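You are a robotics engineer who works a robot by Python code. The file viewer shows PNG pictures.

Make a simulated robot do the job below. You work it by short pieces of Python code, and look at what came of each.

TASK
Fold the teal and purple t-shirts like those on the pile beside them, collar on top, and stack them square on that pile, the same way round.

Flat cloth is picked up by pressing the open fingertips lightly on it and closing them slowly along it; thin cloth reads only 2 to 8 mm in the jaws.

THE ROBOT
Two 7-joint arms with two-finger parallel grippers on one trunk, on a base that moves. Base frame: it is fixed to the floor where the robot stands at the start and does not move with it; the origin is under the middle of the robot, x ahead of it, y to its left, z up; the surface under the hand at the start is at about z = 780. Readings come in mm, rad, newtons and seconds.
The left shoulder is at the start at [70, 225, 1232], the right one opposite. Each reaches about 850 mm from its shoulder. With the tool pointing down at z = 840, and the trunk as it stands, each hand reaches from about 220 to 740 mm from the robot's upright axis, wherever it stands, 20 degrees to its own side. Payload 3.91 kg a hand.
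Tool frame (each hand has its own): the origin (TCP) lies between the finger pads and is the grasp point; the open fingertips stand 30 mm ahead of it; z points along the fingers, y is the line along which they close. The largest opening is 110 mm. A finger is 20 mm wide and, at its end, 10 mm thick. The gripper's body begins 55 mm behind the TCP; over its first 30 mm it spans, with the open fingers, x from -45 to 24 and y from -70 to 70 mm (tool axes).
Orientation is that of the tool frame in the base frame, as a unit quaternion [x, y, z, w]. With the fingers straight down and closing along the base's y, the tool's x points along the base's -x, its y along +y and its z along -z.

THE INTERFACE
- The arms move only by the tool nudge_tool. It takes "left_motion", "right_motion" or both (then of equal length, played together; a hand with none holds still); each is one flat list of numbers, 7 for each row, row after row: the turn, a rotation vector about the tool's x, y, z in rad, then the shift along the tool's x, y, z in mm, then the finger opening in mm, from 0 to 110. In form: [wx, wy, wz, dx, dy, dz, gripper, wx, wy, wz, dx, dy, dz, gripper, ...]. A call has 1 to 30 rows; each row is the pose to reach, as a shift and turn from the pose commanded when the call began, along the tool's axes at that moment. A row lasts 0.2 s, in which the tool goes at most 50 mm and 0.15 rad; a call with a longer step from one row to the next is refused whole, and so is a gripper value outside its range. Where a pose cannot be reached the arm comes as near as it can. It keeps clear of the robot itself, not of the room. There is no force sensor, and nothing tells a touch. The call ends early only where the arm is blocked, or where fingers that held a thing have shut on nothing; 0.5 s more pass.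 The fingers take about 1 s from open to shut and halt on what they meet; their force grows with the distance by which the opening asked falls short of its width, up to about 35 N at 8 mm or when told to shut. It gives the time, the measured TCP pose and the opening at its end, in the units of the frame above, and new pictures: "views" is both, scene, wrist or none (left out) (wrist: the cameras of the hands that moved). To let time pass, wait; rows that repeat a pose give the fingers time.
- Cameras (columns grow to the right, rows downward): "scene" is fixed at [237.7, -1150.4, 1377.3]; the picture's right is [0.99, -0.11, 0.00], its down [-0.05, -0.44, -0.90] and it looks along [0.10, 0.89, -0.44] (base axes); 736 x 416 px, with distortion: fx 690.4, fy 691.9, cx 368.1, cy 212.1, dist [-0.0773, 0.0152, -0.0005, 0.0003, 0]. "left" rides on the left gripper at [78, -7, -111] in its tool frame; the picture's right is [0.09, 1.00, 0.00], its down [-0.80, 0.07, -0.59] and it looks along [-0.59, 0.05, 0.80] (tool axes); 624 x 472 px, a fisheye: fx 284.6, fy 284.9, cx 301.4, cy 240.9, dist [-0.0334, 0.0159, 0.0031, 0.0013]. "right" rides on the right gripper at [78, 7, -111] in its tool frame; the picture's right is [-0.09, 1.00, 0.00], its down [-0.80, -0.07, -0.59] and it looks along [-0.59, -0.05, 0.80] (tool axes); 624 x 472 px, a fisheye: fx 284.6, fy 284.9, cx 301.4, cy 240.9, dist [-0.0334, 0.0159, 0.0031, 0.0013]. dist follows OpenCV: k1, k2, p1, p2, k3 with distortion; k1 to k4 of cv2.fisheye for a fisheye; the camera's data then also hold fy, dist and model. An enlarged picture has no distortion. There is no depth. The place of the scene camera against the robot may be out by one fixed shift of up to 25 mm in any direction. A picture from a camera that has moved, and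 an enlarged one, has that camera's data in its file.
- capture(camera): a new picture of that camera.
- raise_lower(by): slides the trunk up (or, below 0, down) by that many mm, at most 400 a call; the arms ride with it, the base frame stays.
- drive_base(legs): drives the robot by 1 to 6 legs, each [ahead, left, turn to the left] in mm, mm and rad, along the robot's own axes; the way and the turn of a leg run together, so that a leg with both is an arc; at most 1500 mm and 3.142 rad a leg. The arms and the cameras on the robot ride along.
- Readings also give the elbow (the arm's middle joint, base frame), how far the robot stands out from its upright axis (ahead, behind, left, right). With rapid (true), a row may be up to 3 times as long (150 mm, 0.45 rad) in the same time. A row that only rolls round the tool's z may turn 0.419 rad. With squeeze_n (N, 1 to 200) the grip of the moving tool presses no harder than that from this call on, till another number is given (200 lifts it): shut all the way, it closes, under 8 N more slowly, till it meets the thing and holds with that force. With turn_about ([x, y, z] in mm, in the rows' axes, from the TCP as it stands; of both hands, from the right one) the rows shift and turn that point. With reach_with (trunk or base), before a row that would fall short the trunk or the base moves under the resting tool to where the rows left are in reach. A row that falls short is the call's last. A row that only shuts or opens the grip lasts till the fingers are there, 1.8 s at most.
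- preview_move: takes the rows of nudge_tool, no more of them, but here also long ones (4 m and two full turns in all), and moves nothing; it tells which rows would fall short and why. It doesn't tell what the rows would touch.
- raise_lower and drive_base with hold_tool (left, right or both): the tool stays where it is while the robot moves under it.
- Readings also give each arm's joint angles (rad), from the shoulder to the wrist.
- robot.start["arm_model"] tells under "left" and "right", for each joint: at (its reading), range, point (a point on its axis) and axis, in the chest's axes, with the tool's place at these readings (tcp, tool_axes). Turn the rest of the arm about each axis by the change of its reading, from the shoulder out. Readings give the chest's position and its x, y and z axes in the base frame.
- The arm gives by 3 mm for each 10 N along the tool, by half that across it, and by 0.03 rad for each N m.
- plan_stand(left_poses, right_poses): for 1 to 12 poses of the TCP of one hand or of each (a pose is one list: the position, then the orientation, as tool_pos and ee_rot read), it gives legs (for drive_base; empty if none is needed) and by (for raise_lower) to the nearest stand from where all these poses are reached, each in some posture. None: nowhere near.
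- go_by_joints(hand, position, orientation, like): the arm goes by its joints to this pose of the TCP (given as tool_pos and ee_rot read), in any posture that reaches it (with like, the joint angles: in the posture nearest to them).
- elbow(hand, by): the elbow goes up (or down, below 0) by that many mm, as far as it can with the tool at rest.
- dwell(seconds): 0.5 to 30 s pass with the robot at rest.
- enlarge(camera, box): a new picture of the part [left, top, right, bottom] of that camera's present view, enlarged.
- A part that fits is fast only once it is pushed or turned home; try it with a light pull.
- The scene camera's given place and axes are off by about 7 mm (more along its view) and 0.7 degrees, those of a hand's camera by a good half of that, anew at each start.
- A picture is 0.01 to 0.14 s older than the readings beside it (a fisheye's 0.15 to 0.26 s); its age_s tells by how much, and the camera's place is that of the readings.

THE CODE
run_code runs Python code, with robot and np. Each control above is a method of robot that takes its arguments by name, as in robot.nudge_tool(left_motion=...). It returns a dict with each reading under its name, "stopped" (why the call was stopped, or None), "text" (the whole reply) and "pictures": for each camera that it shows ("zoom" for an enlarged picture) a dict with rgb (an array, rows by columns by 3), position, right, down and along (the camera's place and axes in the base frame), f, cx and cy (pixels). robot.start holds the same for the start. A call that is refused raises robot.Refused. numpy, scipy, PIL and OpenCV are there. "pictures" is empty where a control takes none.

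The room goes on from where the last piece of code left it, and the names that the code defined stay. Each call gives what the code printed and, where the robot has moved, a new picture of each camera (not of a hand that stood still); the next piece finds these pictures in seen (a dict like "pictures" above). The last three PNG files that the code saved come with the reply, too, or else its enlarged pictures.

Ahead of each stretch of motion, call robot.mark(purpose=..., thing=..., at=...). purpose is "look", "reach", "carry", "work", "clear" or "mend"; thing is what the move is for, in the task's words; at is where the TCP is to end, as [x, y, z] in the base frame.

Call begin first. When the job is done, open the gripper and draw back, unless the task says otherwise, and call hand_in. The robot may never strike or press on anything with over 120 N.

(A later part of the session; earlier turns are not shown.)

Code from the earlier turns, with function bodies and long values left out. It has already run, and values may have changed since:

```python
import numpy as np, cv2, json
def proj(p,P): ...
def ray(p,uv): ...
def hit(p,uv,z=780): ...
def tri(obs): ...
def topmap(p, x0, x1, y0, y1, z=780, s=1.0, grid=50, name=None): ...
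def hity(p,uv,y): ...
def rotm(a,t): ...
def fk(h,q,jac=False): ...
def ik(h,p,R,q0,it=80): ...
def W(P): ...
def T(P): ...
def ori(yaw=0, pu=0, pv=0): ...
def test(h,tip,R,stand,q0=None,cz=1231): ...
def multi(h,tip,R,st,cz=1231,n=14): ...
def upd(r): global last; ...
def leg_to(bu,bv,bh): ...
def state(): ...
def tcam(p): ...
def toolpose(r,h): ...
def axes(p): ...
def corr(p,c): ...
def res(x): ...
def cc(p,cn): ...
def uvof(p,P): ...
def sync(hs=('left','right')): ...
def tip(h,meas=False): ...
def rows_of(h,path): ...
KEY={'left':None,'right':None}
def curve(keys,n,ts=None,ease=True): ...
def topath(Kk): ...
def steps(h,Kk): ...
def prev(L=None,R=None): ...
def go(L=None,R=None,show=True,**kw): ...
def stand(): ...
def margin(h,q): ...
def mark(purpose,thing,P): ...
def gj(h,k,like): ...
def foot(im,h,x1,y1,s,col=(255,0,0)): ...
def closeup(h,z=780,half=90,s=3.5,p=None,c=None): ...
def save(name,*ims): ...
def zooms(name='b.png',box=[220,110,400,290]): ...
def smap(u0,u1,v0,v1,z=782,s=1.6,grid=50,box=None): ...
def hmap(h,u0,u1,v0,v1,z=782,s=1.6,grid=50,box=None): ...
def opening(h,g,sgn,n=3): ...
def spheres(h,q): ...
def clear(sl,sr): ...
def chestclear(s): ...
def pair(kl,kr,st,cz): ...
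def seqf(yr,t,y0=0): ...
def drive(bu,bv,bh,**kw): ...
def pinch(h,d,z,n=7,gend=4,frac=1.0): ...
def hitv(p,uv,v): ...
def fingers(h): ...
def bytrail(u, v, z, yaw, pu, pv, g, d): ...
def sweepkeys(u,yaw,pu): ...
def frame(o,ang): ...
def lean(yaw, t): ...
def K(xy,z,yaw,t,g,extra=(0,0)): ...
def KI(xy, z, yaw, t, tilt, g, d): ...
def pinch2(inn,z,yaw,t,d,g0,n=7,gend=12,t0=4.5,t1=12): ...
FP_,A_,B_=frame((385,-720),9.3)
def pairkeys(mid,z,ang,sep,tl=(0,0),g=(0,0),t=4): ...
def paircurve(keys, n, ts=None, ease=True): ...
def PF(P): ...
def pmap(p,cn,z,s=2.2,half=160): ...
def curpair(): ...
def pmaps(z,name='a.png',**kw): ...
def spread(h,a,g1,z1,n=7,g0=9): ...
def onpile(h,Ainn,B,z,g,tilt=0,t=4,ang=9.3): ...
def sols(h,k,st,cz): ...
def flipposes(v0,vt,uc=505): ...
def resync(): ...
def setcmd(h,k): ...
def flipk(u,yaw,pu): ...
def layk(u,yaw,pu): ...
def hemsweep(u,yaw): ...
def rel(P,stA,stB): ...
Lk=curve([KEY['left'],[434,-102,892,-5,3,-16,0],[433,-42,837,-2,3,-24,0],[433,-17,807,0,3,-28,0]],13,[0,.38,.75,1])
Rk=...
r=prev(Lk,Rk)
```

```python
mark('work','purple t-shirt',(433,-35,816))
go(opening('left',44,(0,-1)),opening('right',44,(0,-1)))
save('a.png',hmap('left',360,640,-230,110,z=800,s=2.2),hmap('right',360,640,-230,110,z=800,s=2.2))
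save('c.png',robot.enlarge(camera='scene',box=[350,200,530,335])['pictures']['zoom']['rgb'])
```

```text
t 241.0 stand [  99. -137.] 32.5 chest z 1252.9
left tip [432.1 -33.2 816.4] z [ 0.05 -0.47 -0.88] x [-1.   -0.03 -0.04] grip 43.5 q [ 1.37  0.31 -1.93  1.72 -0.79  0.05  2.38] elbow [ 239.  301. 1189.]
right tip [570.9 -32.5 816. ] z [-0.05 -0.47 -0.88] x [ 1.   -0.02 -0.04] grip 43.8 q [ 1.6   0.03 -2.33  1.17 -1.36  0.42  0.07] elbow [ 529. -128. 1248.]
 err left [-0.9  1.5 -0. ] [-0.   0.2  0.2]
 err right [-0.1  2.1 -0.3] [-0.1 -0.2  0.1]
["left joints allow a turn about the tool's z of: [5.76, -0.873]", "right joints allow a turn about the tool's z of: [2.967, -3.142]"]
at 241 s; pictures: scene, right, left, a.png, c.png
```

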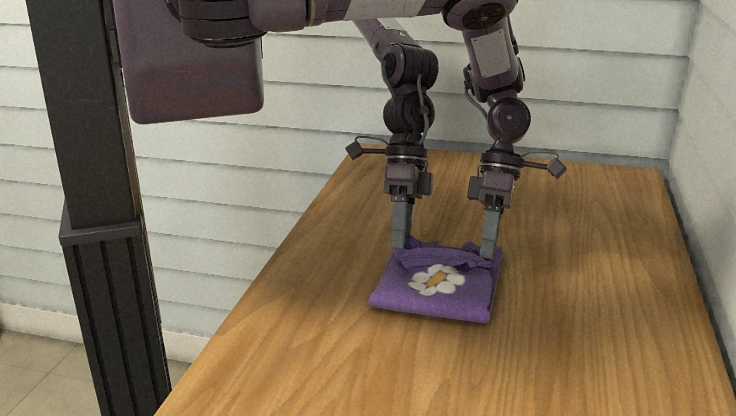

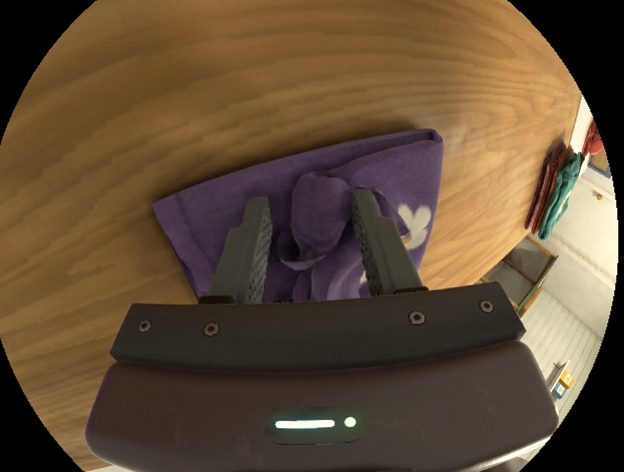

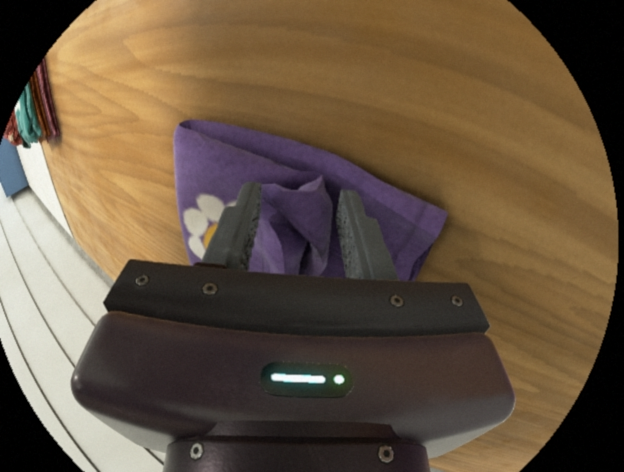

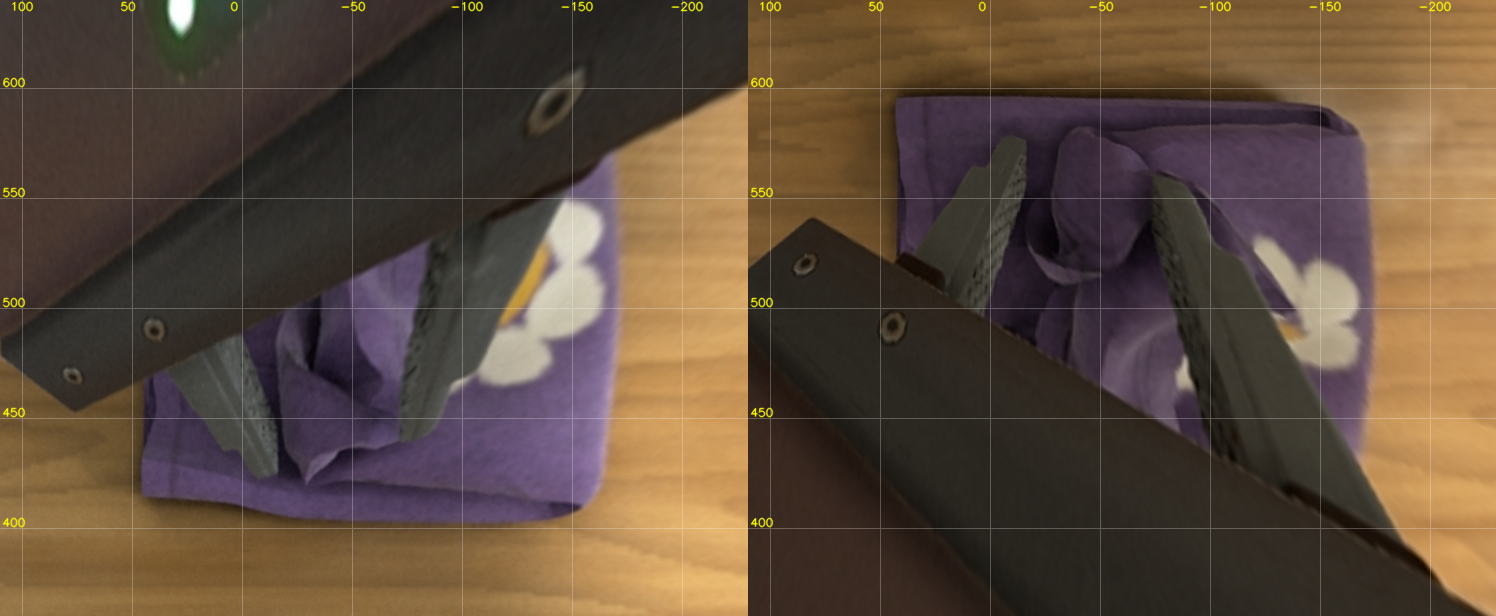

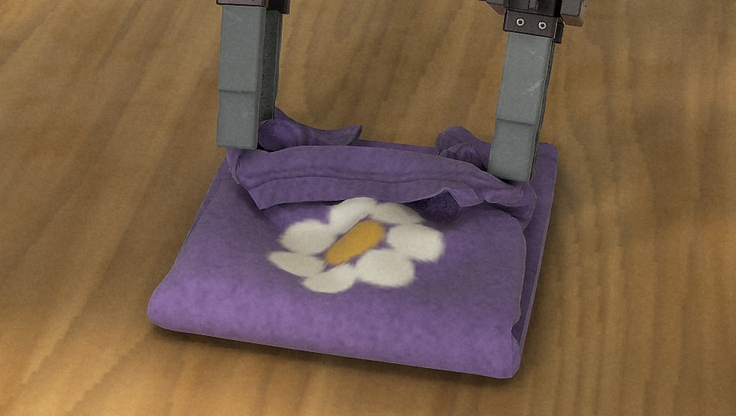

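```python
Z=zooms('b.png',box=[170,110,450,320])
S=robot.enlarge(camera='scene',box=[380,225,510,305])['pictures']['zoom']; save('c.png',S['rgb'])
print(fingers('left'),fingers('right'))
```

```text
[array([432., -52., 827.]), array([432., -14., 806.])] [array([571., -13., 806.]), array([571., -52., 826.])]
at 241 s; pictures: b.png, c.png
```

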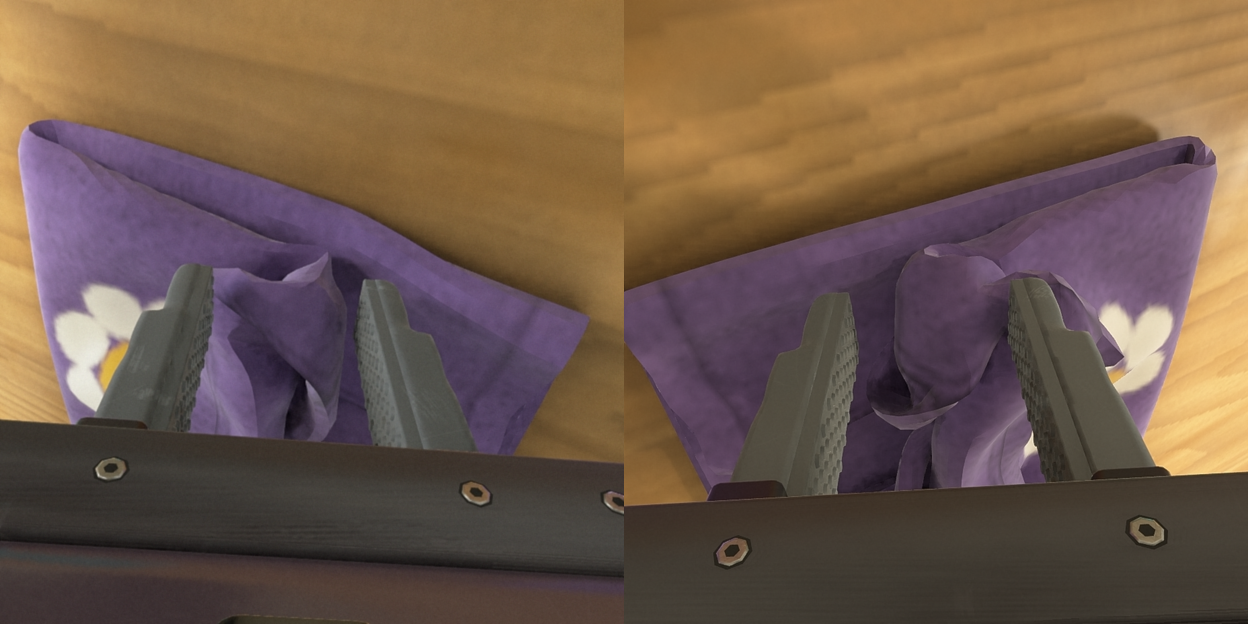

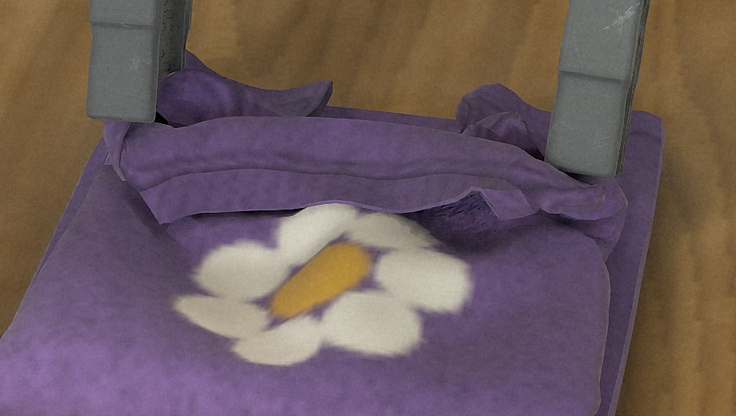

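```python
s=cc(S,'scene'); zr=cc(Z['right'],'right'); zl=cc(Z['left'],'left')
for su in [(500,220),(535,212),(478,188)]:
    print(su,tri([(s,su),(zr,(499,363))]))
for z in (800,810,820):
    print(z,hit(s,[(162,224),(300,207),(478,188),(500,220),(322,280),(250,363),(125,180),(610,215)],z).round())
print(tri([(s,(175,303)),(zl,(88,287))]),tri([(s,(235,352)),(zl,(60,320))]))
```

```text
(500, 220) (array([546.9 , -94.46, 833.56]), [np.float64(8.119590024181273), np.float64(8.1195900241812)])
(535, 212) (array([554.44, -89.53, 836.64]), [np.float64(10.727929309252767), np.float64(10.727929309252959)])
(478, 188) (array([543.83, -91.7 , 837.66]), [np.float64(2.6256598716327173), np.float64(2.6256598716325903)])
800 [[ 450.  -74.  800.]
 [ 489.  -54.  800.]
 [ 541.  -30.  800.]
 [ 549.  -48.  800.]
 [ 502.  -95.  800.]
 [ 489. -144.  800.]
 [ 433.  -51.  800.]
 [ 582.  -37.  800.]]
810 [[ 453.  -91.  810.]
 [ 491.  -71.  810.]
 [ 542.  -47.  810.]
 [ 551.  -65.  810.]
 [ 504. -111.  810.]
 [ 491. -159.  810.]
 [ 437.  -68.  810.]
 [ 582.  -54.  810.]]
820 [[ 456. -107.  820.]
 [ 494.  -88.  820.]
 [ 544.  -65.  820.]
 [ 552.  -82.  820.]
 [ 506. -127.  820.]
 [ 494. -174.  820.]
 [ 440.  -85.  820.]
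 [ 583.  -71.  820.]]
(array([ 464.39, -127.9 ,  806.89]), [np.float64(0.4816397570474981), np.float64(0.4816397570476848)]) (array([ 486.98, -148.67,  807.28]), [np.float64(1.8535583526870545), np.float64(1.8535583526869404)])
at 241 s; pictures: none, as the robot has not moved
```

```python
d=(0,-1)
kl=[KEY['left'],bytrail(438,-87,836,0,5,-18,82,d),bytrail(452,-112,818,0,6,-4,104,d),bytrail(455,-108,805,0,6,4,106,d),bytrail(455,-42,805,0,6,4,106,d)]
kr=[KEY['right'],bytrail(571,-87,840,180,-5,-18,82,d),bytrail(558,-114,820,180,-7,-4,104,d),bytrail(550,-108,806,180,-7,4,106,d),bytrail(550,-42,805.5,180,-7,4,106,d)]
ts=[0,.27,.5,.64,1]
L=curve(kl,16,ts); R=curve(kr,16,ts)
r=prev(L,R); print(L.round()); 
```

```text
left max step (np.float64(12.9), np.float64(0.099)) 16
right max step (np.float64(12.5), np.float64(0.099)) 16
every row is in reach
[[433. -36. 818.   0.   3. -27.  50.]
 [434. -39. 820.   0.   4. -26.  57.]
 [435. -41. 822.   0.   4. -24.  65.]
 [436. -44. 823.   0.   5. -21.  73.]
 [438. -48. 823.   0.   5. -18.  82.]
 [442. -53. 822.   0.   5. -14.  91.]
 [448. -58. 818.   0.   6.  -9.  99.]
 [452. -60. 814.   0.   6.  -4. 104.]
 [454. -58. 810.   0.   6.   2. 106.]
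 [455. -54. 809.   0.   6.   4. 106.]
 [455. -47. 809.   0.   6.   4. 106.]
 [455. -36. 809.   0.   6.   4. 106.]
 [455. -24. 809.   0.   6.   4. 106.]
 [455. -11. 809.   0.   6.   4. 106.]
 [455.   1. 809.   0.   6.   4. 106.]
 [455.  11. 809.   0.   6.   4. 106.]]
at 241 s; pictures: scene
```

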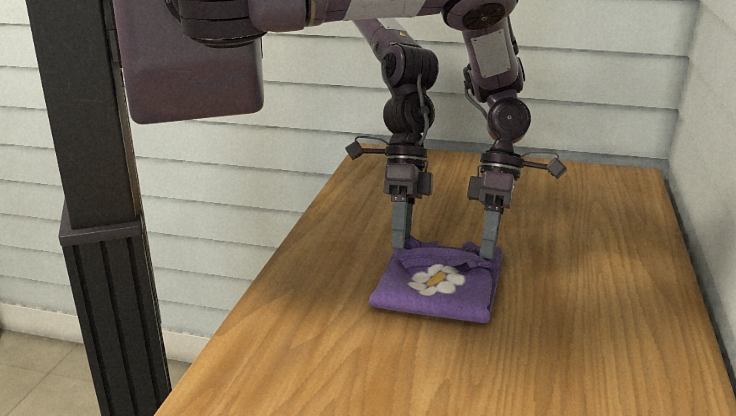

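```python
mark('work','purple t-shirt collar',(455,11,809))
go(L,R)
save('a.png',hmap('left',360,640,-230,110,z=800,s=2.2),hmap('right',360,640,-230,110,z=800,s=2.2))
save('c.png',robot.enlarge(camera='scene',box=[350,200,530,335])['pictures']['zoom']['rgb'])
```

```text
t 245.5 stand [  99. -137.] 32.5 chest z 1251.9
left tip [454.6  12.6 808.5] z [ 0.11  0.07 -0.99] x [-0.99  0.01 -0.11] grip 104.2 q [ 1.5  -0.03 -2.    1.62 -1.15 -0.22  2.66] elbow [ 304.  223. 1223.]
right tip [549.6  12.4 809.5] z [-0.12  0.07 -0.99] x [ 0.99  0.01 -0.12] grip 104.2 q [ 1.61  0.49 -2.14  1.62 -0.94  0.12  0.11] elbow [ 576. -254. 1253.]
 err left [-0.4  1.7 -0.2] [-0.1 -0.2 -0. ]
 err right [-0.4  1.6  0.3] [ 0.  -0.1  0.2]
["left joints allow a turn about the tool's z of: [2.618, -0.524]", "right joints allow a turn about the tool's z of: [2.793, -2.967]"]
at 247 s; pictures: scene, right, left, a.png, c.png
```

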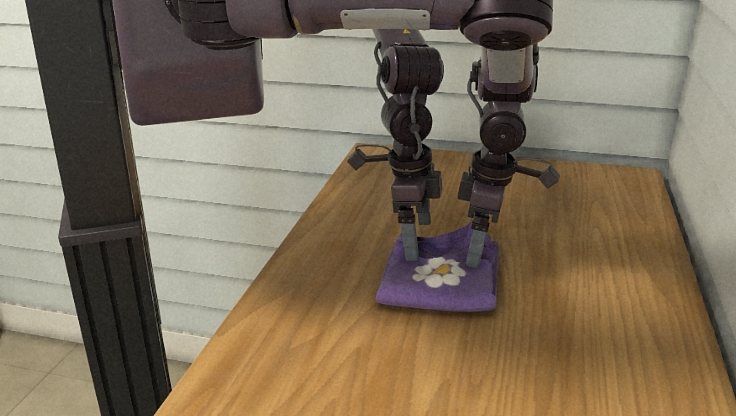

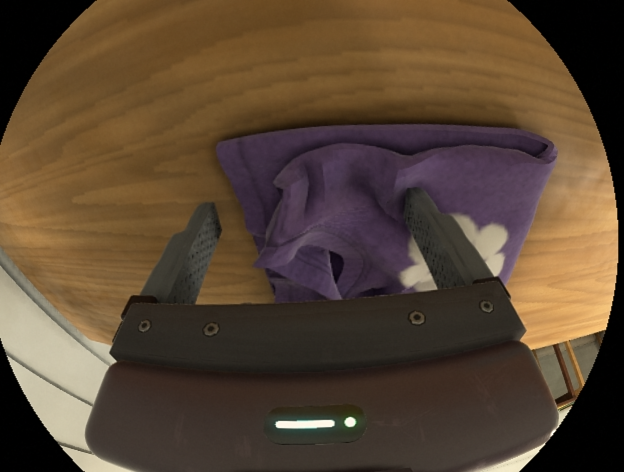

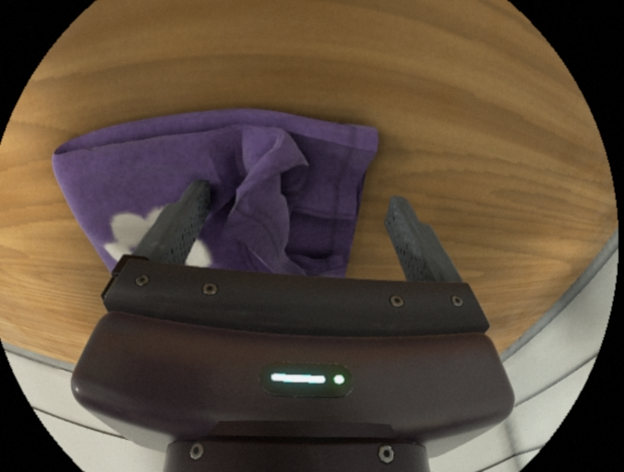

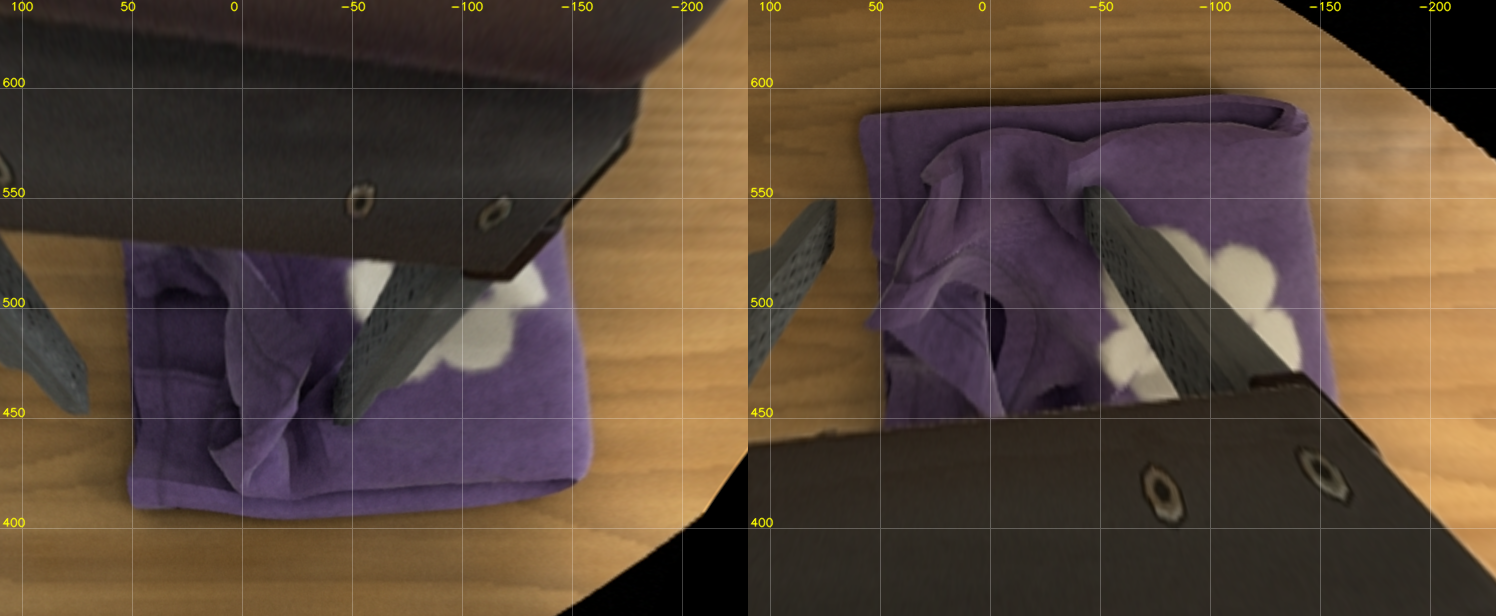

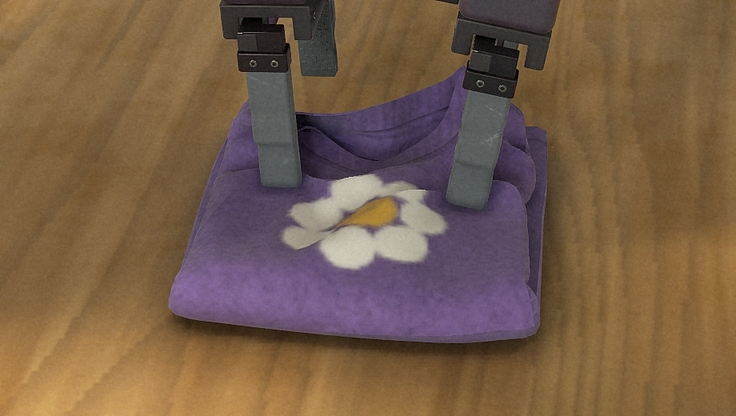

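```python
Z=zooms('b.png',box=[190,100,420,310])
S=robot.enlarge(camera='scene',box=[385,205,515,300])['pictures']['zoom']; save('c.png',S['rgb'])
print(fingers('left'),fingers('right'))
```

```text
[array([455., -39., 805.]), array([455.,  65., 812.])] [array([549.,  64., 813.]), array([550., -40., 806.])]
at 251 s; pictures: b.png, c.png
```

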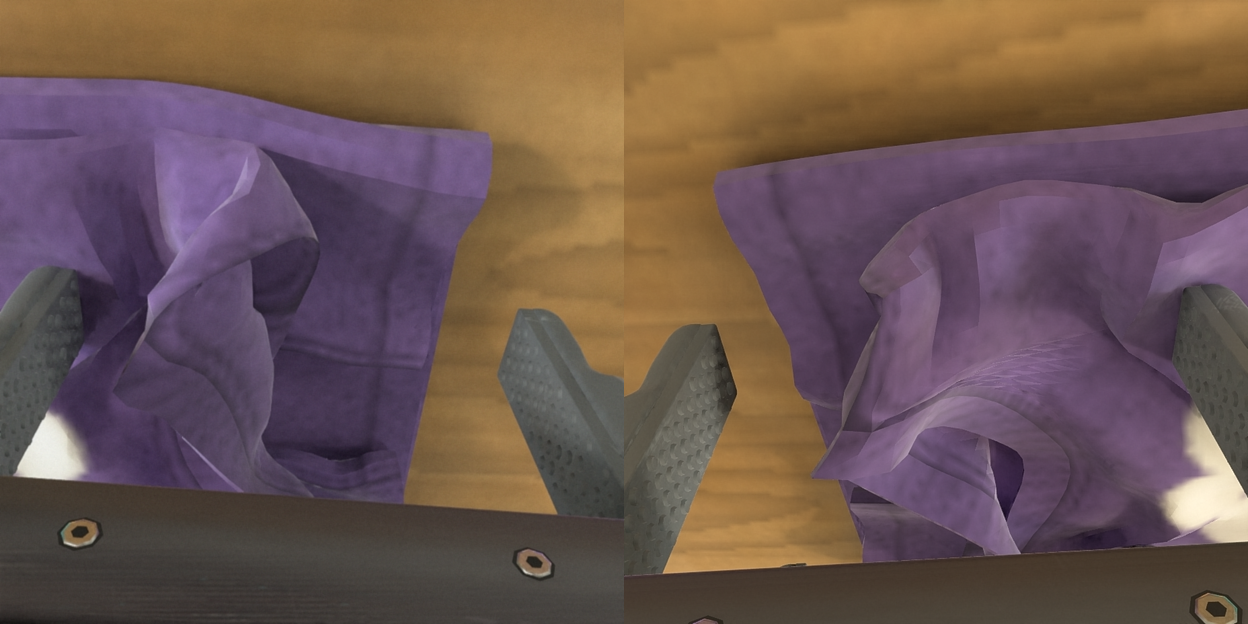

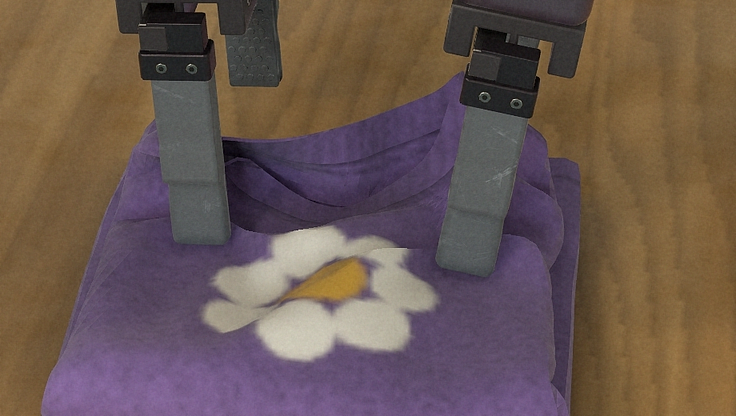

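```python
s=cc(S,'scene'); zr=cc(Z['right'],'right'); zl=cc(Z['left'],'left')
print(tri([(s,(463,72)),(zr,(188,473))]))
for z in (800,810,820,830):
    print(z,hit(zl,[(115,393),(148,295),(258,147),(318,240),(490,132)],z).round().tolist(),hit(zr,[(238,277),(400,181),(92,175)],z).round().tolist(), hit(s,[(158,121),(225,138)],z).round().tolist())
```

```text
(array([538.81,  38.88, 838.81]), [np.float64(1.6045944702098003), np.float64(1.604594470209605)])
800 [[486.0, -35.0, 800.0], [454.0, -24.0, 800.0], [416.0, 1.0, 800.0], [436.0, 16.0, 800.0], [409.0, 50.0, 800.0]] [[561.0, 30.0, 800.0], [582.0, -6.0, 800.0], [587.0, 58.0, 800.0]] [[421.0, 42.0, 800.0], [449.0, 34.0, 800.0]]
810 [[477.0, -33.0, 810.0], [447.0, -23.0, 810.0], [412.0, 0.0, 810.0], [431.0, 15.0, 810.0], [406.0, 46.0, 810.0]] [[567.0, 28.0, 810.0], [586.0, -6.0, 810.0], [591.0, 53.0, 810.0]] [[424.0, 23.0, 810.0], [452.0, 15.0, 810.0]]
820 [[469.0, -31.0, 820.0], [441.0, -21.0, 820.0], [408.0, 0.0, 820.0], [426.0, 13.0, 820.0], [403.0, 42.0, 820.0]] [[573.0, 26.0, 820.0], [591.0, -5.0, 820.0], [595.0, 49.0, 820.0]] [[428.0, 5.0, 820.0], [455.0, -3.0, 820.0]]
830 [[460.0, -29.0, 830.0], [434.0, -20.0, 830.0], [405.0, -0.0, 830.0], [421.0, 12.0, 830.0], [399.0, 38.0, 830.0]] [[579.0, 24.0, 830.0], [595.0, -5.0, 830.0], [599.0, 44.0, 830.0]] [[432.0, -14.0, 830.0], [458.0, -21.0, 830.0]]
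at 251 s; pictures: none, as the robot has not moved
```

```python
d=(0,-1)
kl=[KEY['left'],bytrail(456,-34,815,0,6,4,106,d),bytrail(457,5,816,0,6,4,100,d),bytrail(457,36,811,0,6,4,90,d),bytrail(450,40,840,0,5,2,76,d),bytrail(438,10,868,0,4,-2,62,d)]
kr=[KEY['right'],bytrail(548,-34,817,180,-7,4,106,d),bytrail(543,10,820,180,-7,4,100,d),bytrail(541,50,812,180,-7,4,90,d),bytrail(548,54,841,180,-6,2,76,d),bytrail(566,14,868,180,-4,-2,62,d)]
ts=[0,.17,.42,.62,.8,1]
L=curve(kl,14,ts); R=curve(kr,14,ts)
r=prev(L,R); assert not any('short' in k for k in r)
mark('work','purple t-shirt collar',L[-1])
go(L,R)
save('a.png',hmap('left',360,640,-200,140,z=800,s=2.2),hmap('right',360,640,-200,140,z=800,s=2.2))
save('c.png',robot.enlarge(camera='scene',box=[350,200,530,335])['pictures']['zoom']['rgb'])
```

```text
left max step (np.float64(16.3), np.float64(0.023)) 14
right max step (np.float64(19.3), np.float64(0.024)) 14
every row is in reach
t 258.6 stand [  99. -137.] 32.5 chest z 1254.7
left tip [437.   42.9 867.2] z [ 0.07 -0.04 -1.  ] x [-1.   -0.   -0.07] grip 61.2 q [ 1.61  0.19 -1.92  1.82 -1.16 -0.09  2.61] elbow [ 269.  280. 1259.]
right tip [565.9  47.7 866.9] z [-0.07 -0.03 -1.  ] x [ 1.   -0.   -0.07] grip 61.5 q [ 1.7   0.33 -2.08  1.48 -1.14  0.23  0.15] elbow [ 565. -207. 1283.]
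 err left [-1.   1.9  0.3] [-0.2 -0.   0.1]
 err right [-0.1  2.7 -0. ] [ 0.1 -0.2  0. ]
["left joints allow a turn about the tool's z of: [4.538, -0.524]", "right joints allow a turn about the tool's z of: [2.967, -3.316]"]
at 259 s; pictures: scene, right, left, a.png, c.png
```

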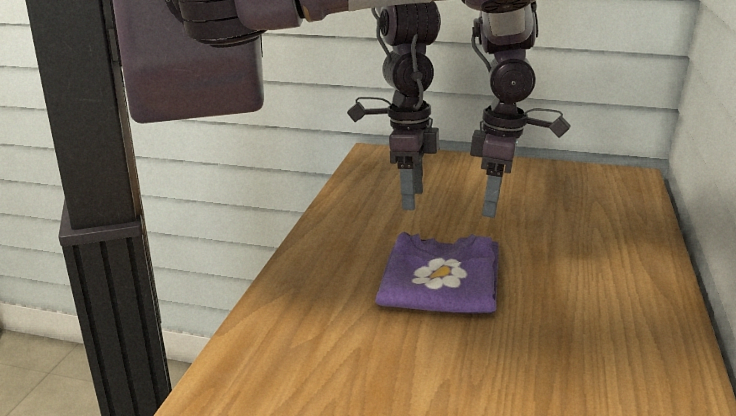

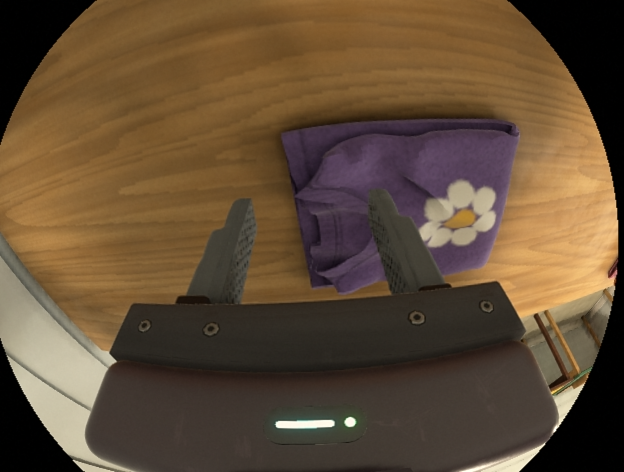

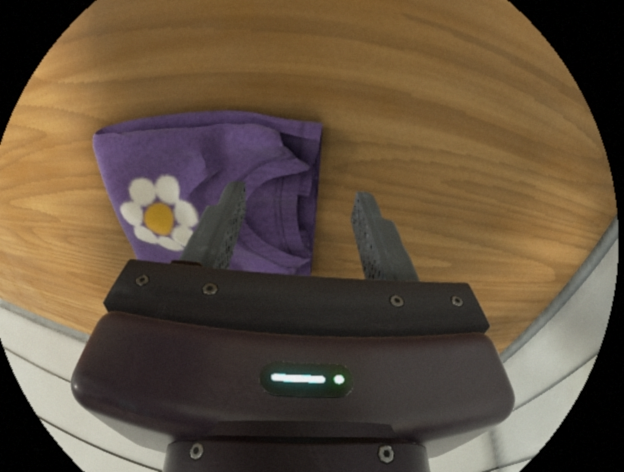

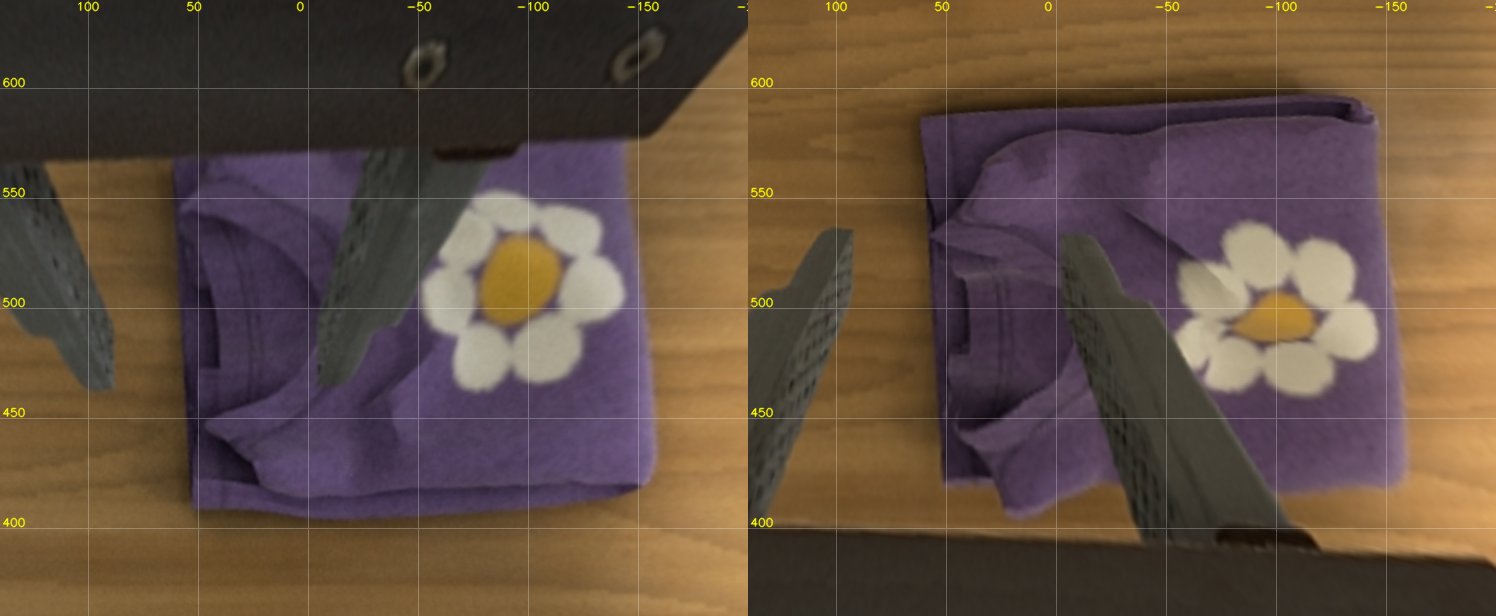

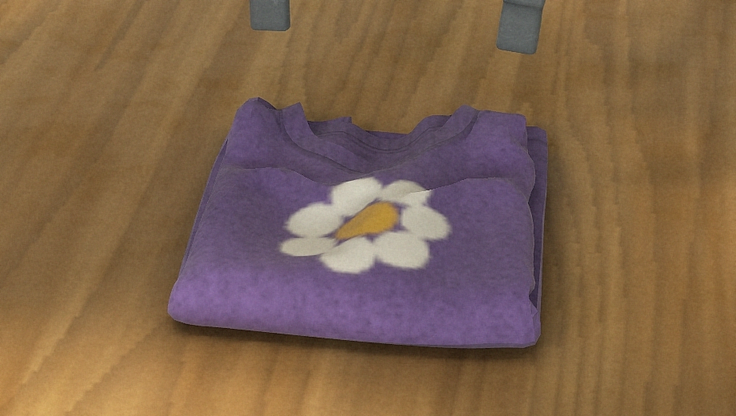

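```python
Z=zooms('b.png',box=[200,90,400,290])
Zl=robot.enlarge(camera='left',box=[80,80,360,300])['pictures']['zoom']; Zr=robot.enlarge(camera='right',box=[260,80,540,300])['pictures']['zoom']
save('a.png',topmap(cc(Zl,'left'),390,610,-170,90,z=790,s=2.9,grid=20),topmap(cc(Zr,'right'),390,610,-170,90,z=790,s=2.9,grid=20))
S=robot.enlarge(camera='scene',box=[370,215,510,325])['pictures']['zoom']; save('c.png',S['rgb'])
```

```text
at 259 s; pictures: b.png, a.png, c.png
```

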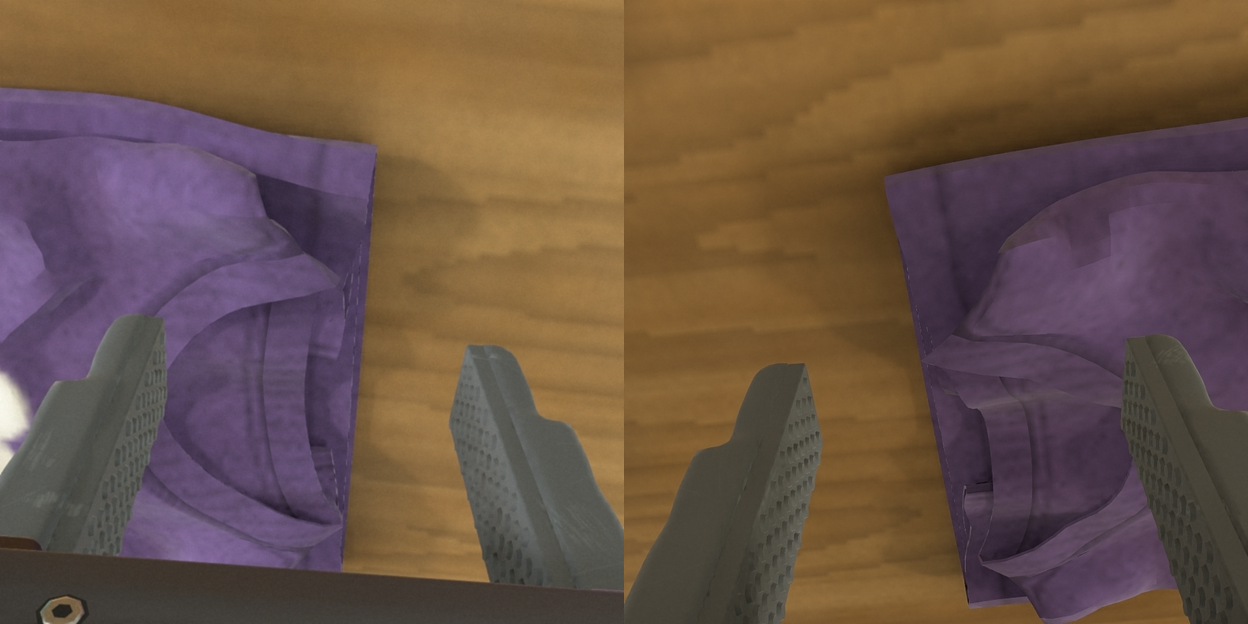

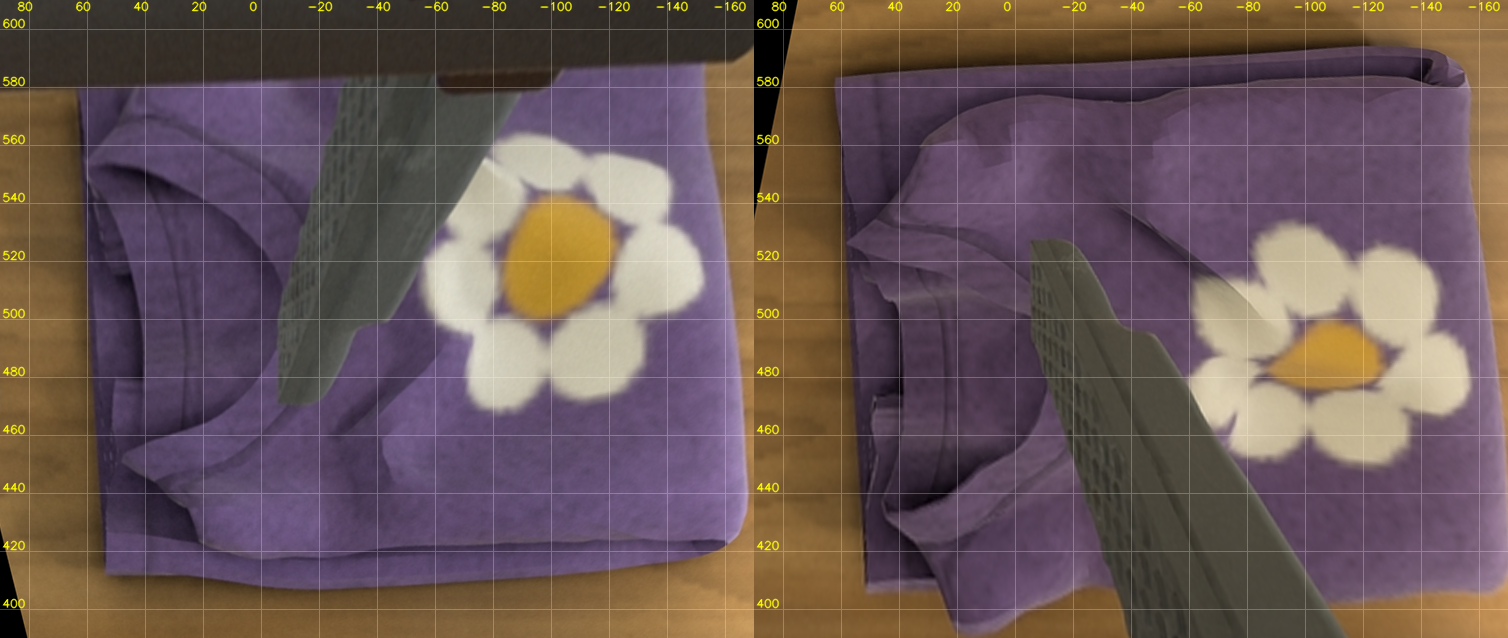

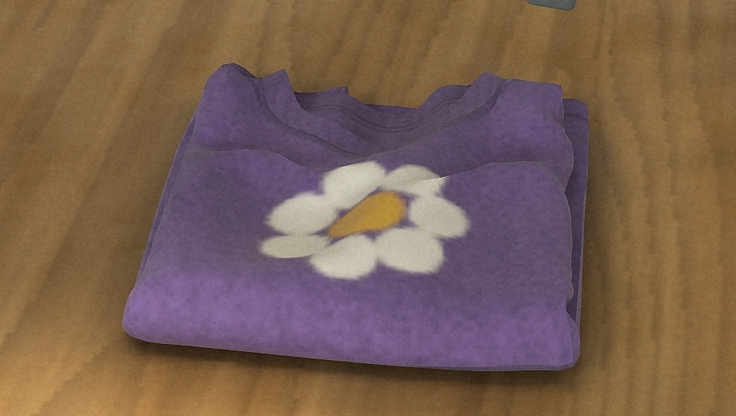

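```python
ang=93.2; f,a,b=frame((499,-11.5),ang); d=-a
innL=f(0,69); innR=f(0,-69); print(innL,innR,innL+58*a,innR+58*a)
kL=KI(innL,785.5,ang-90,4,4.5,58,d); kR=KI(innR,785.5,ang+90,4,4.5,58,d)
def above(k,dz,da=0): q=np.array(k,float); q[2]+=dz; q[:2]+=da*a; return q
L=curve([KEY['left'],above(kL,38,2),above(kL,10),kL],8,[0,.5,.8,1]); R=curve([KEY['right'],above(kR,38,2),above(kR,10),kR],8,[0,.5,.8,1])
r=prev(L,R)
st=(99,-137,32.5)
for z in (900,980,1010):
  for an in (93,75,64):
    kl,kr=pairkeys((480,-20),z,an,138); print(z,an,[pair(kl,kr,st,cz) for cz in (1233,1255,1300)])
stp=(-23,-527,-22)
for A,z in ((-90,1010),(-80,985),(-20,910),(41,845),(41,920)):
    kl,kr=pairkeys(FP_(A,0),z,9.3,138); print(A,z,[pair(kl,kr,stp,cz) for cz in (1233,1255,1300)])
```

```text
[430.11 -15.35] [567.89  -7.65] [426.87  42.56] [564.65  50.26]
left max step (np.float64(15.9), np.float64(0.023)) 8
right max step (np.float64(15.9), np.float64(0.023)) 8
every row is in reach
900 93 ['61(2.9,0.2)', '66(2.9,0.0)', '66(2.8,0.0)']
900 75 ['66(2.5,0.4)', '66(2.5,0.4)', '66(2.5,0.3)']
900 64 ['66(2.3,0.7)', '66(2.2,0.6)', '66(2.1,0.6)']
980 93 ['60(3.0,0.2)', '60(3.0,0.2)', '60(2.9,0.2)']
980 75 ['66(2.6,0.5)', '66(2.6,0.5)', '66(2.6,0.4)']
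980 64 ['66(2.4,0.6)', '66(2.3,0.7)', '66(2.3,0.7)']
1010 93 ['60(3.0,0.2)', '59(3.0,0.2)', '59(2.9,0.2)']
1010 75 ['66(2.6,0.4)', '66(2.6,0.5)', '66(2.6,0.4)']
1010 64 ['66(2.4,0.7)', '66(2.4,0.7)', '66(2.3,0.7)']
-90 1010 ['66(2.4,0.8)', '66(2.4,0.8)', '66(2.3,0.7)']
-80 985 ['66(2.3,0.8)', '66(2.3,0.7)', '66(2.3,0.7)']
-20 910 ['66(2.1,0.7)', '66(2.0,0.6)', '66(2.0,0.7)']
41 845 ['66(1.9,0.4)', '66(1.8,0.6)', '66(1.6,0.6)']
41 920 ['66(1.9,0.5)', '66(1.8,0.5)', '66(1.9,0.4)']
at 259 s; pictures: scene
```

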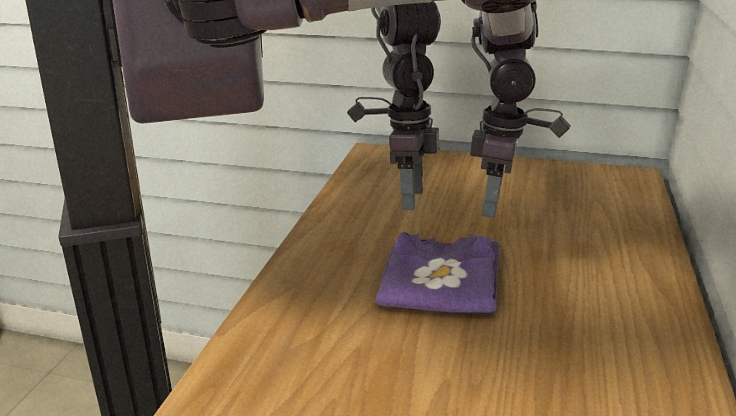

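```python
f,a,b=frame((499,-13.5),ang); d=-a
innL=f(0,69); innR=f(0,-69)
kL=KI(innL,785.5,ang-90,4,4.5,58,d); kR=KI(innR,785.5,ang+90,4,4.5,58,d)
L=curve([KEY['left'],above(kL,38,3),above(kL,10,1),kL],8,[0,.5,.8,1]); R=curve([KEY['right'],above(kR,38,3),above(kR,10,1),kR],8,[0,.5,.8,1])
mark('reach','purple t-shirt',kL)
go(L,R); print(fingers('left'),fingers('right'))
Z=zooms('b.png',box=[200,100,420,300])
```

```text
t 260.4 stand [  99. -137.] 32.5 chest z 1252.0
left tip [427.7  13.7 786.8] z [ 0.08 -0.07 -0.99] x [-1.   -0.06 -0.08] grip 58.2 q [ 1.44  0.11 -2.02  1.7  -1.02 -0.22  2.62] elbow [ 279.  259. 1205.]
right tip [565.8  22.2 787.3] z [-0.06 -0.08 -0.99] x [ 1.    0.05 -0.07] grip 58.0 q [ 1.57  0.28 -2.19  1.39 -1.03  0.18  0.07] elbow [ 561. -195. 1242.]
 err left [-0.8  2.2  3.5] [ 0.2 -0.6 -0. ]
 err right [-0.4  3.   4. ] [ 0.2 -0.2 -0.1]
["left joints allow a turn about the tool's z of: [5.934, -0.524]", "right joints allow a turn about the tool's z of: [3.142, -3.316]"]
[array([429., -15., 789.]), array([426.,  43., 785.])] [array([564.,  51., 785.]), array([567.,  -7., 789.])]
at 261 s; pictures: scene, right, left, b.png
```

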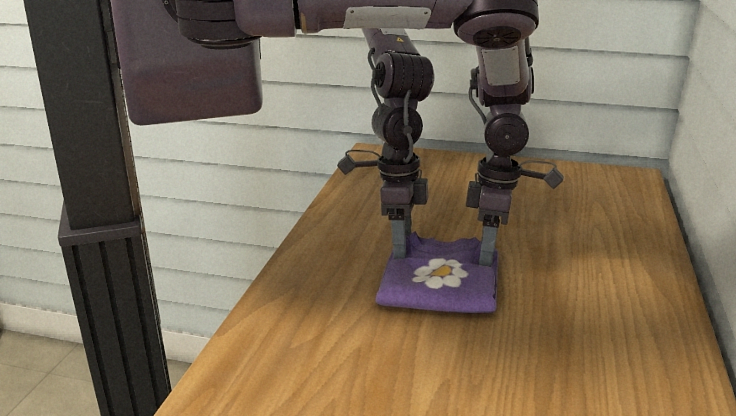

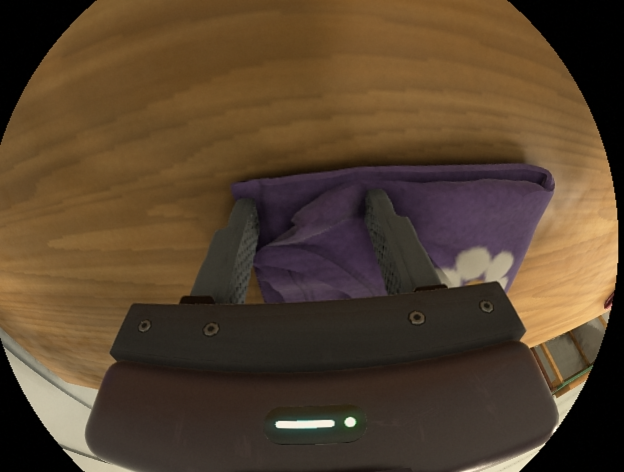

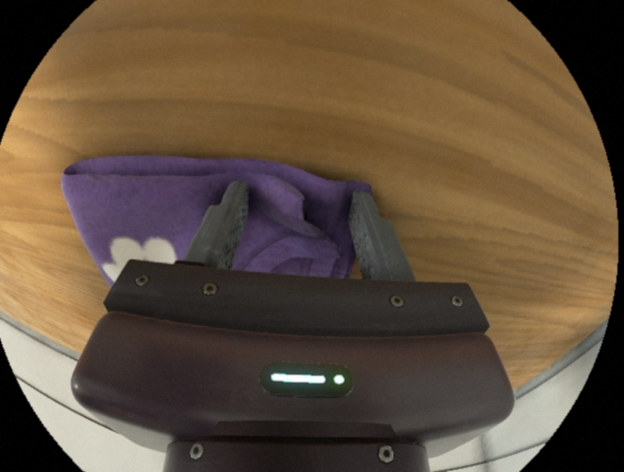

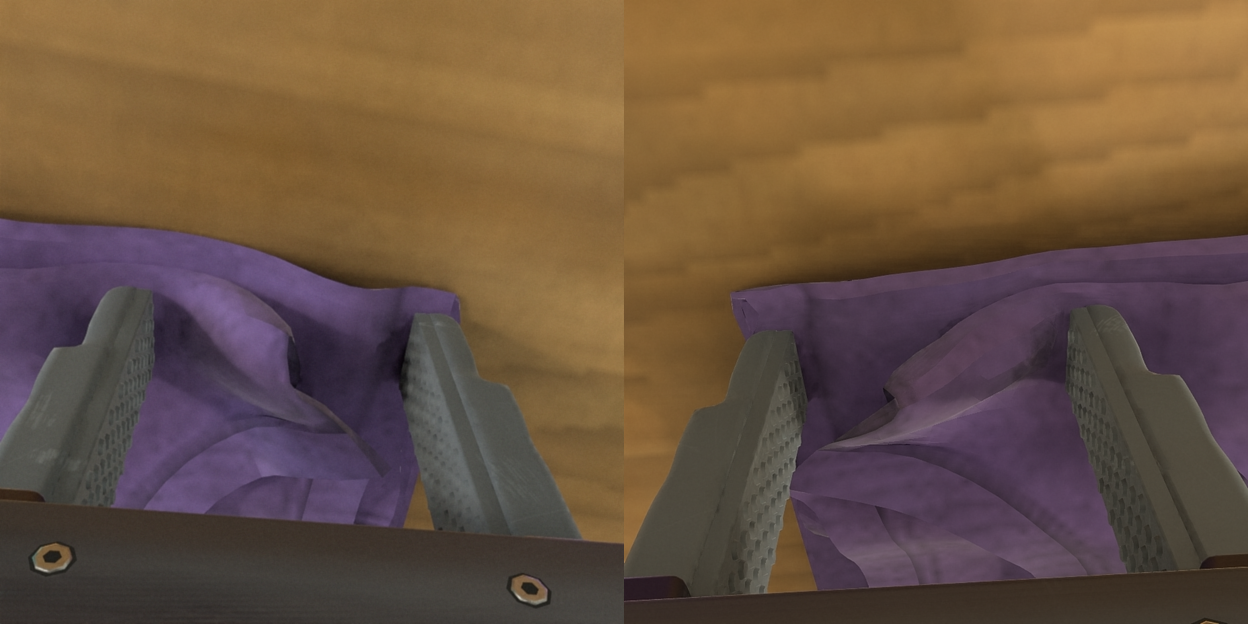

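```python
L=pinch2(innL,785.5,ang-90,4,d,58); R=pinch2(innR,785.5,ang+90,4,d,58)
r=prev(L,R); assert not any('short' in k for k in r)
go(L,R); print(fingers('left'),fingers('right'))
Z=zooms('b.png',box=[200,100,420,300])
save('c.png',robot.enlarge(camera='scene',box=[350,200,530,335])['pictures']['zoom']['rgb'])
```

```text
left max step (np.float64(4.0), np.float64(0.038)) 8
right max step (np.float64(4.0), np.float64(0.038)) 8
every row is in reach
t 263.9 stand [  99. -137.] 32.5 chest z 1252.4
left tip [430.3 -11.5 789.3] z [ 0.09 -0.21 -0.97] x [-0.99 -0.07 -0.08] grip 9.0 q [ 1.41  0.18 -2.    1.71 -0.9  -0.16  2.55] elbow [ 268.  273. 1198.]
right tip [567.6   0.1 788. ] z [-0.06 -0.21 -0.98] x [ 1.    0.04 -0.07] grip 9.2 q [ 1.57  0.22 -2.22  1.33 -1.14  0.23  0.06] elbow [ 555. -177. 1242.]
 err left [ 0.5 -0.   5.1] [-0.8 -0.3  0. ]
 err right [0.1 3.9 3.7] [ 0.2 -0.2  0. ]
["left joints allow a turn about the tool's z of: [5.934, -0.873]", "right joints allow a turn about the tool's z of: [3.142, -3.142]"]
[array([431., -16., 790.]), array([430.,  -7., 788.])] [array([567.,   5., 787.]), array([568.,  -4., 789.])]
at 265 s; pictures: scene, right, left, b.png, c.png
```

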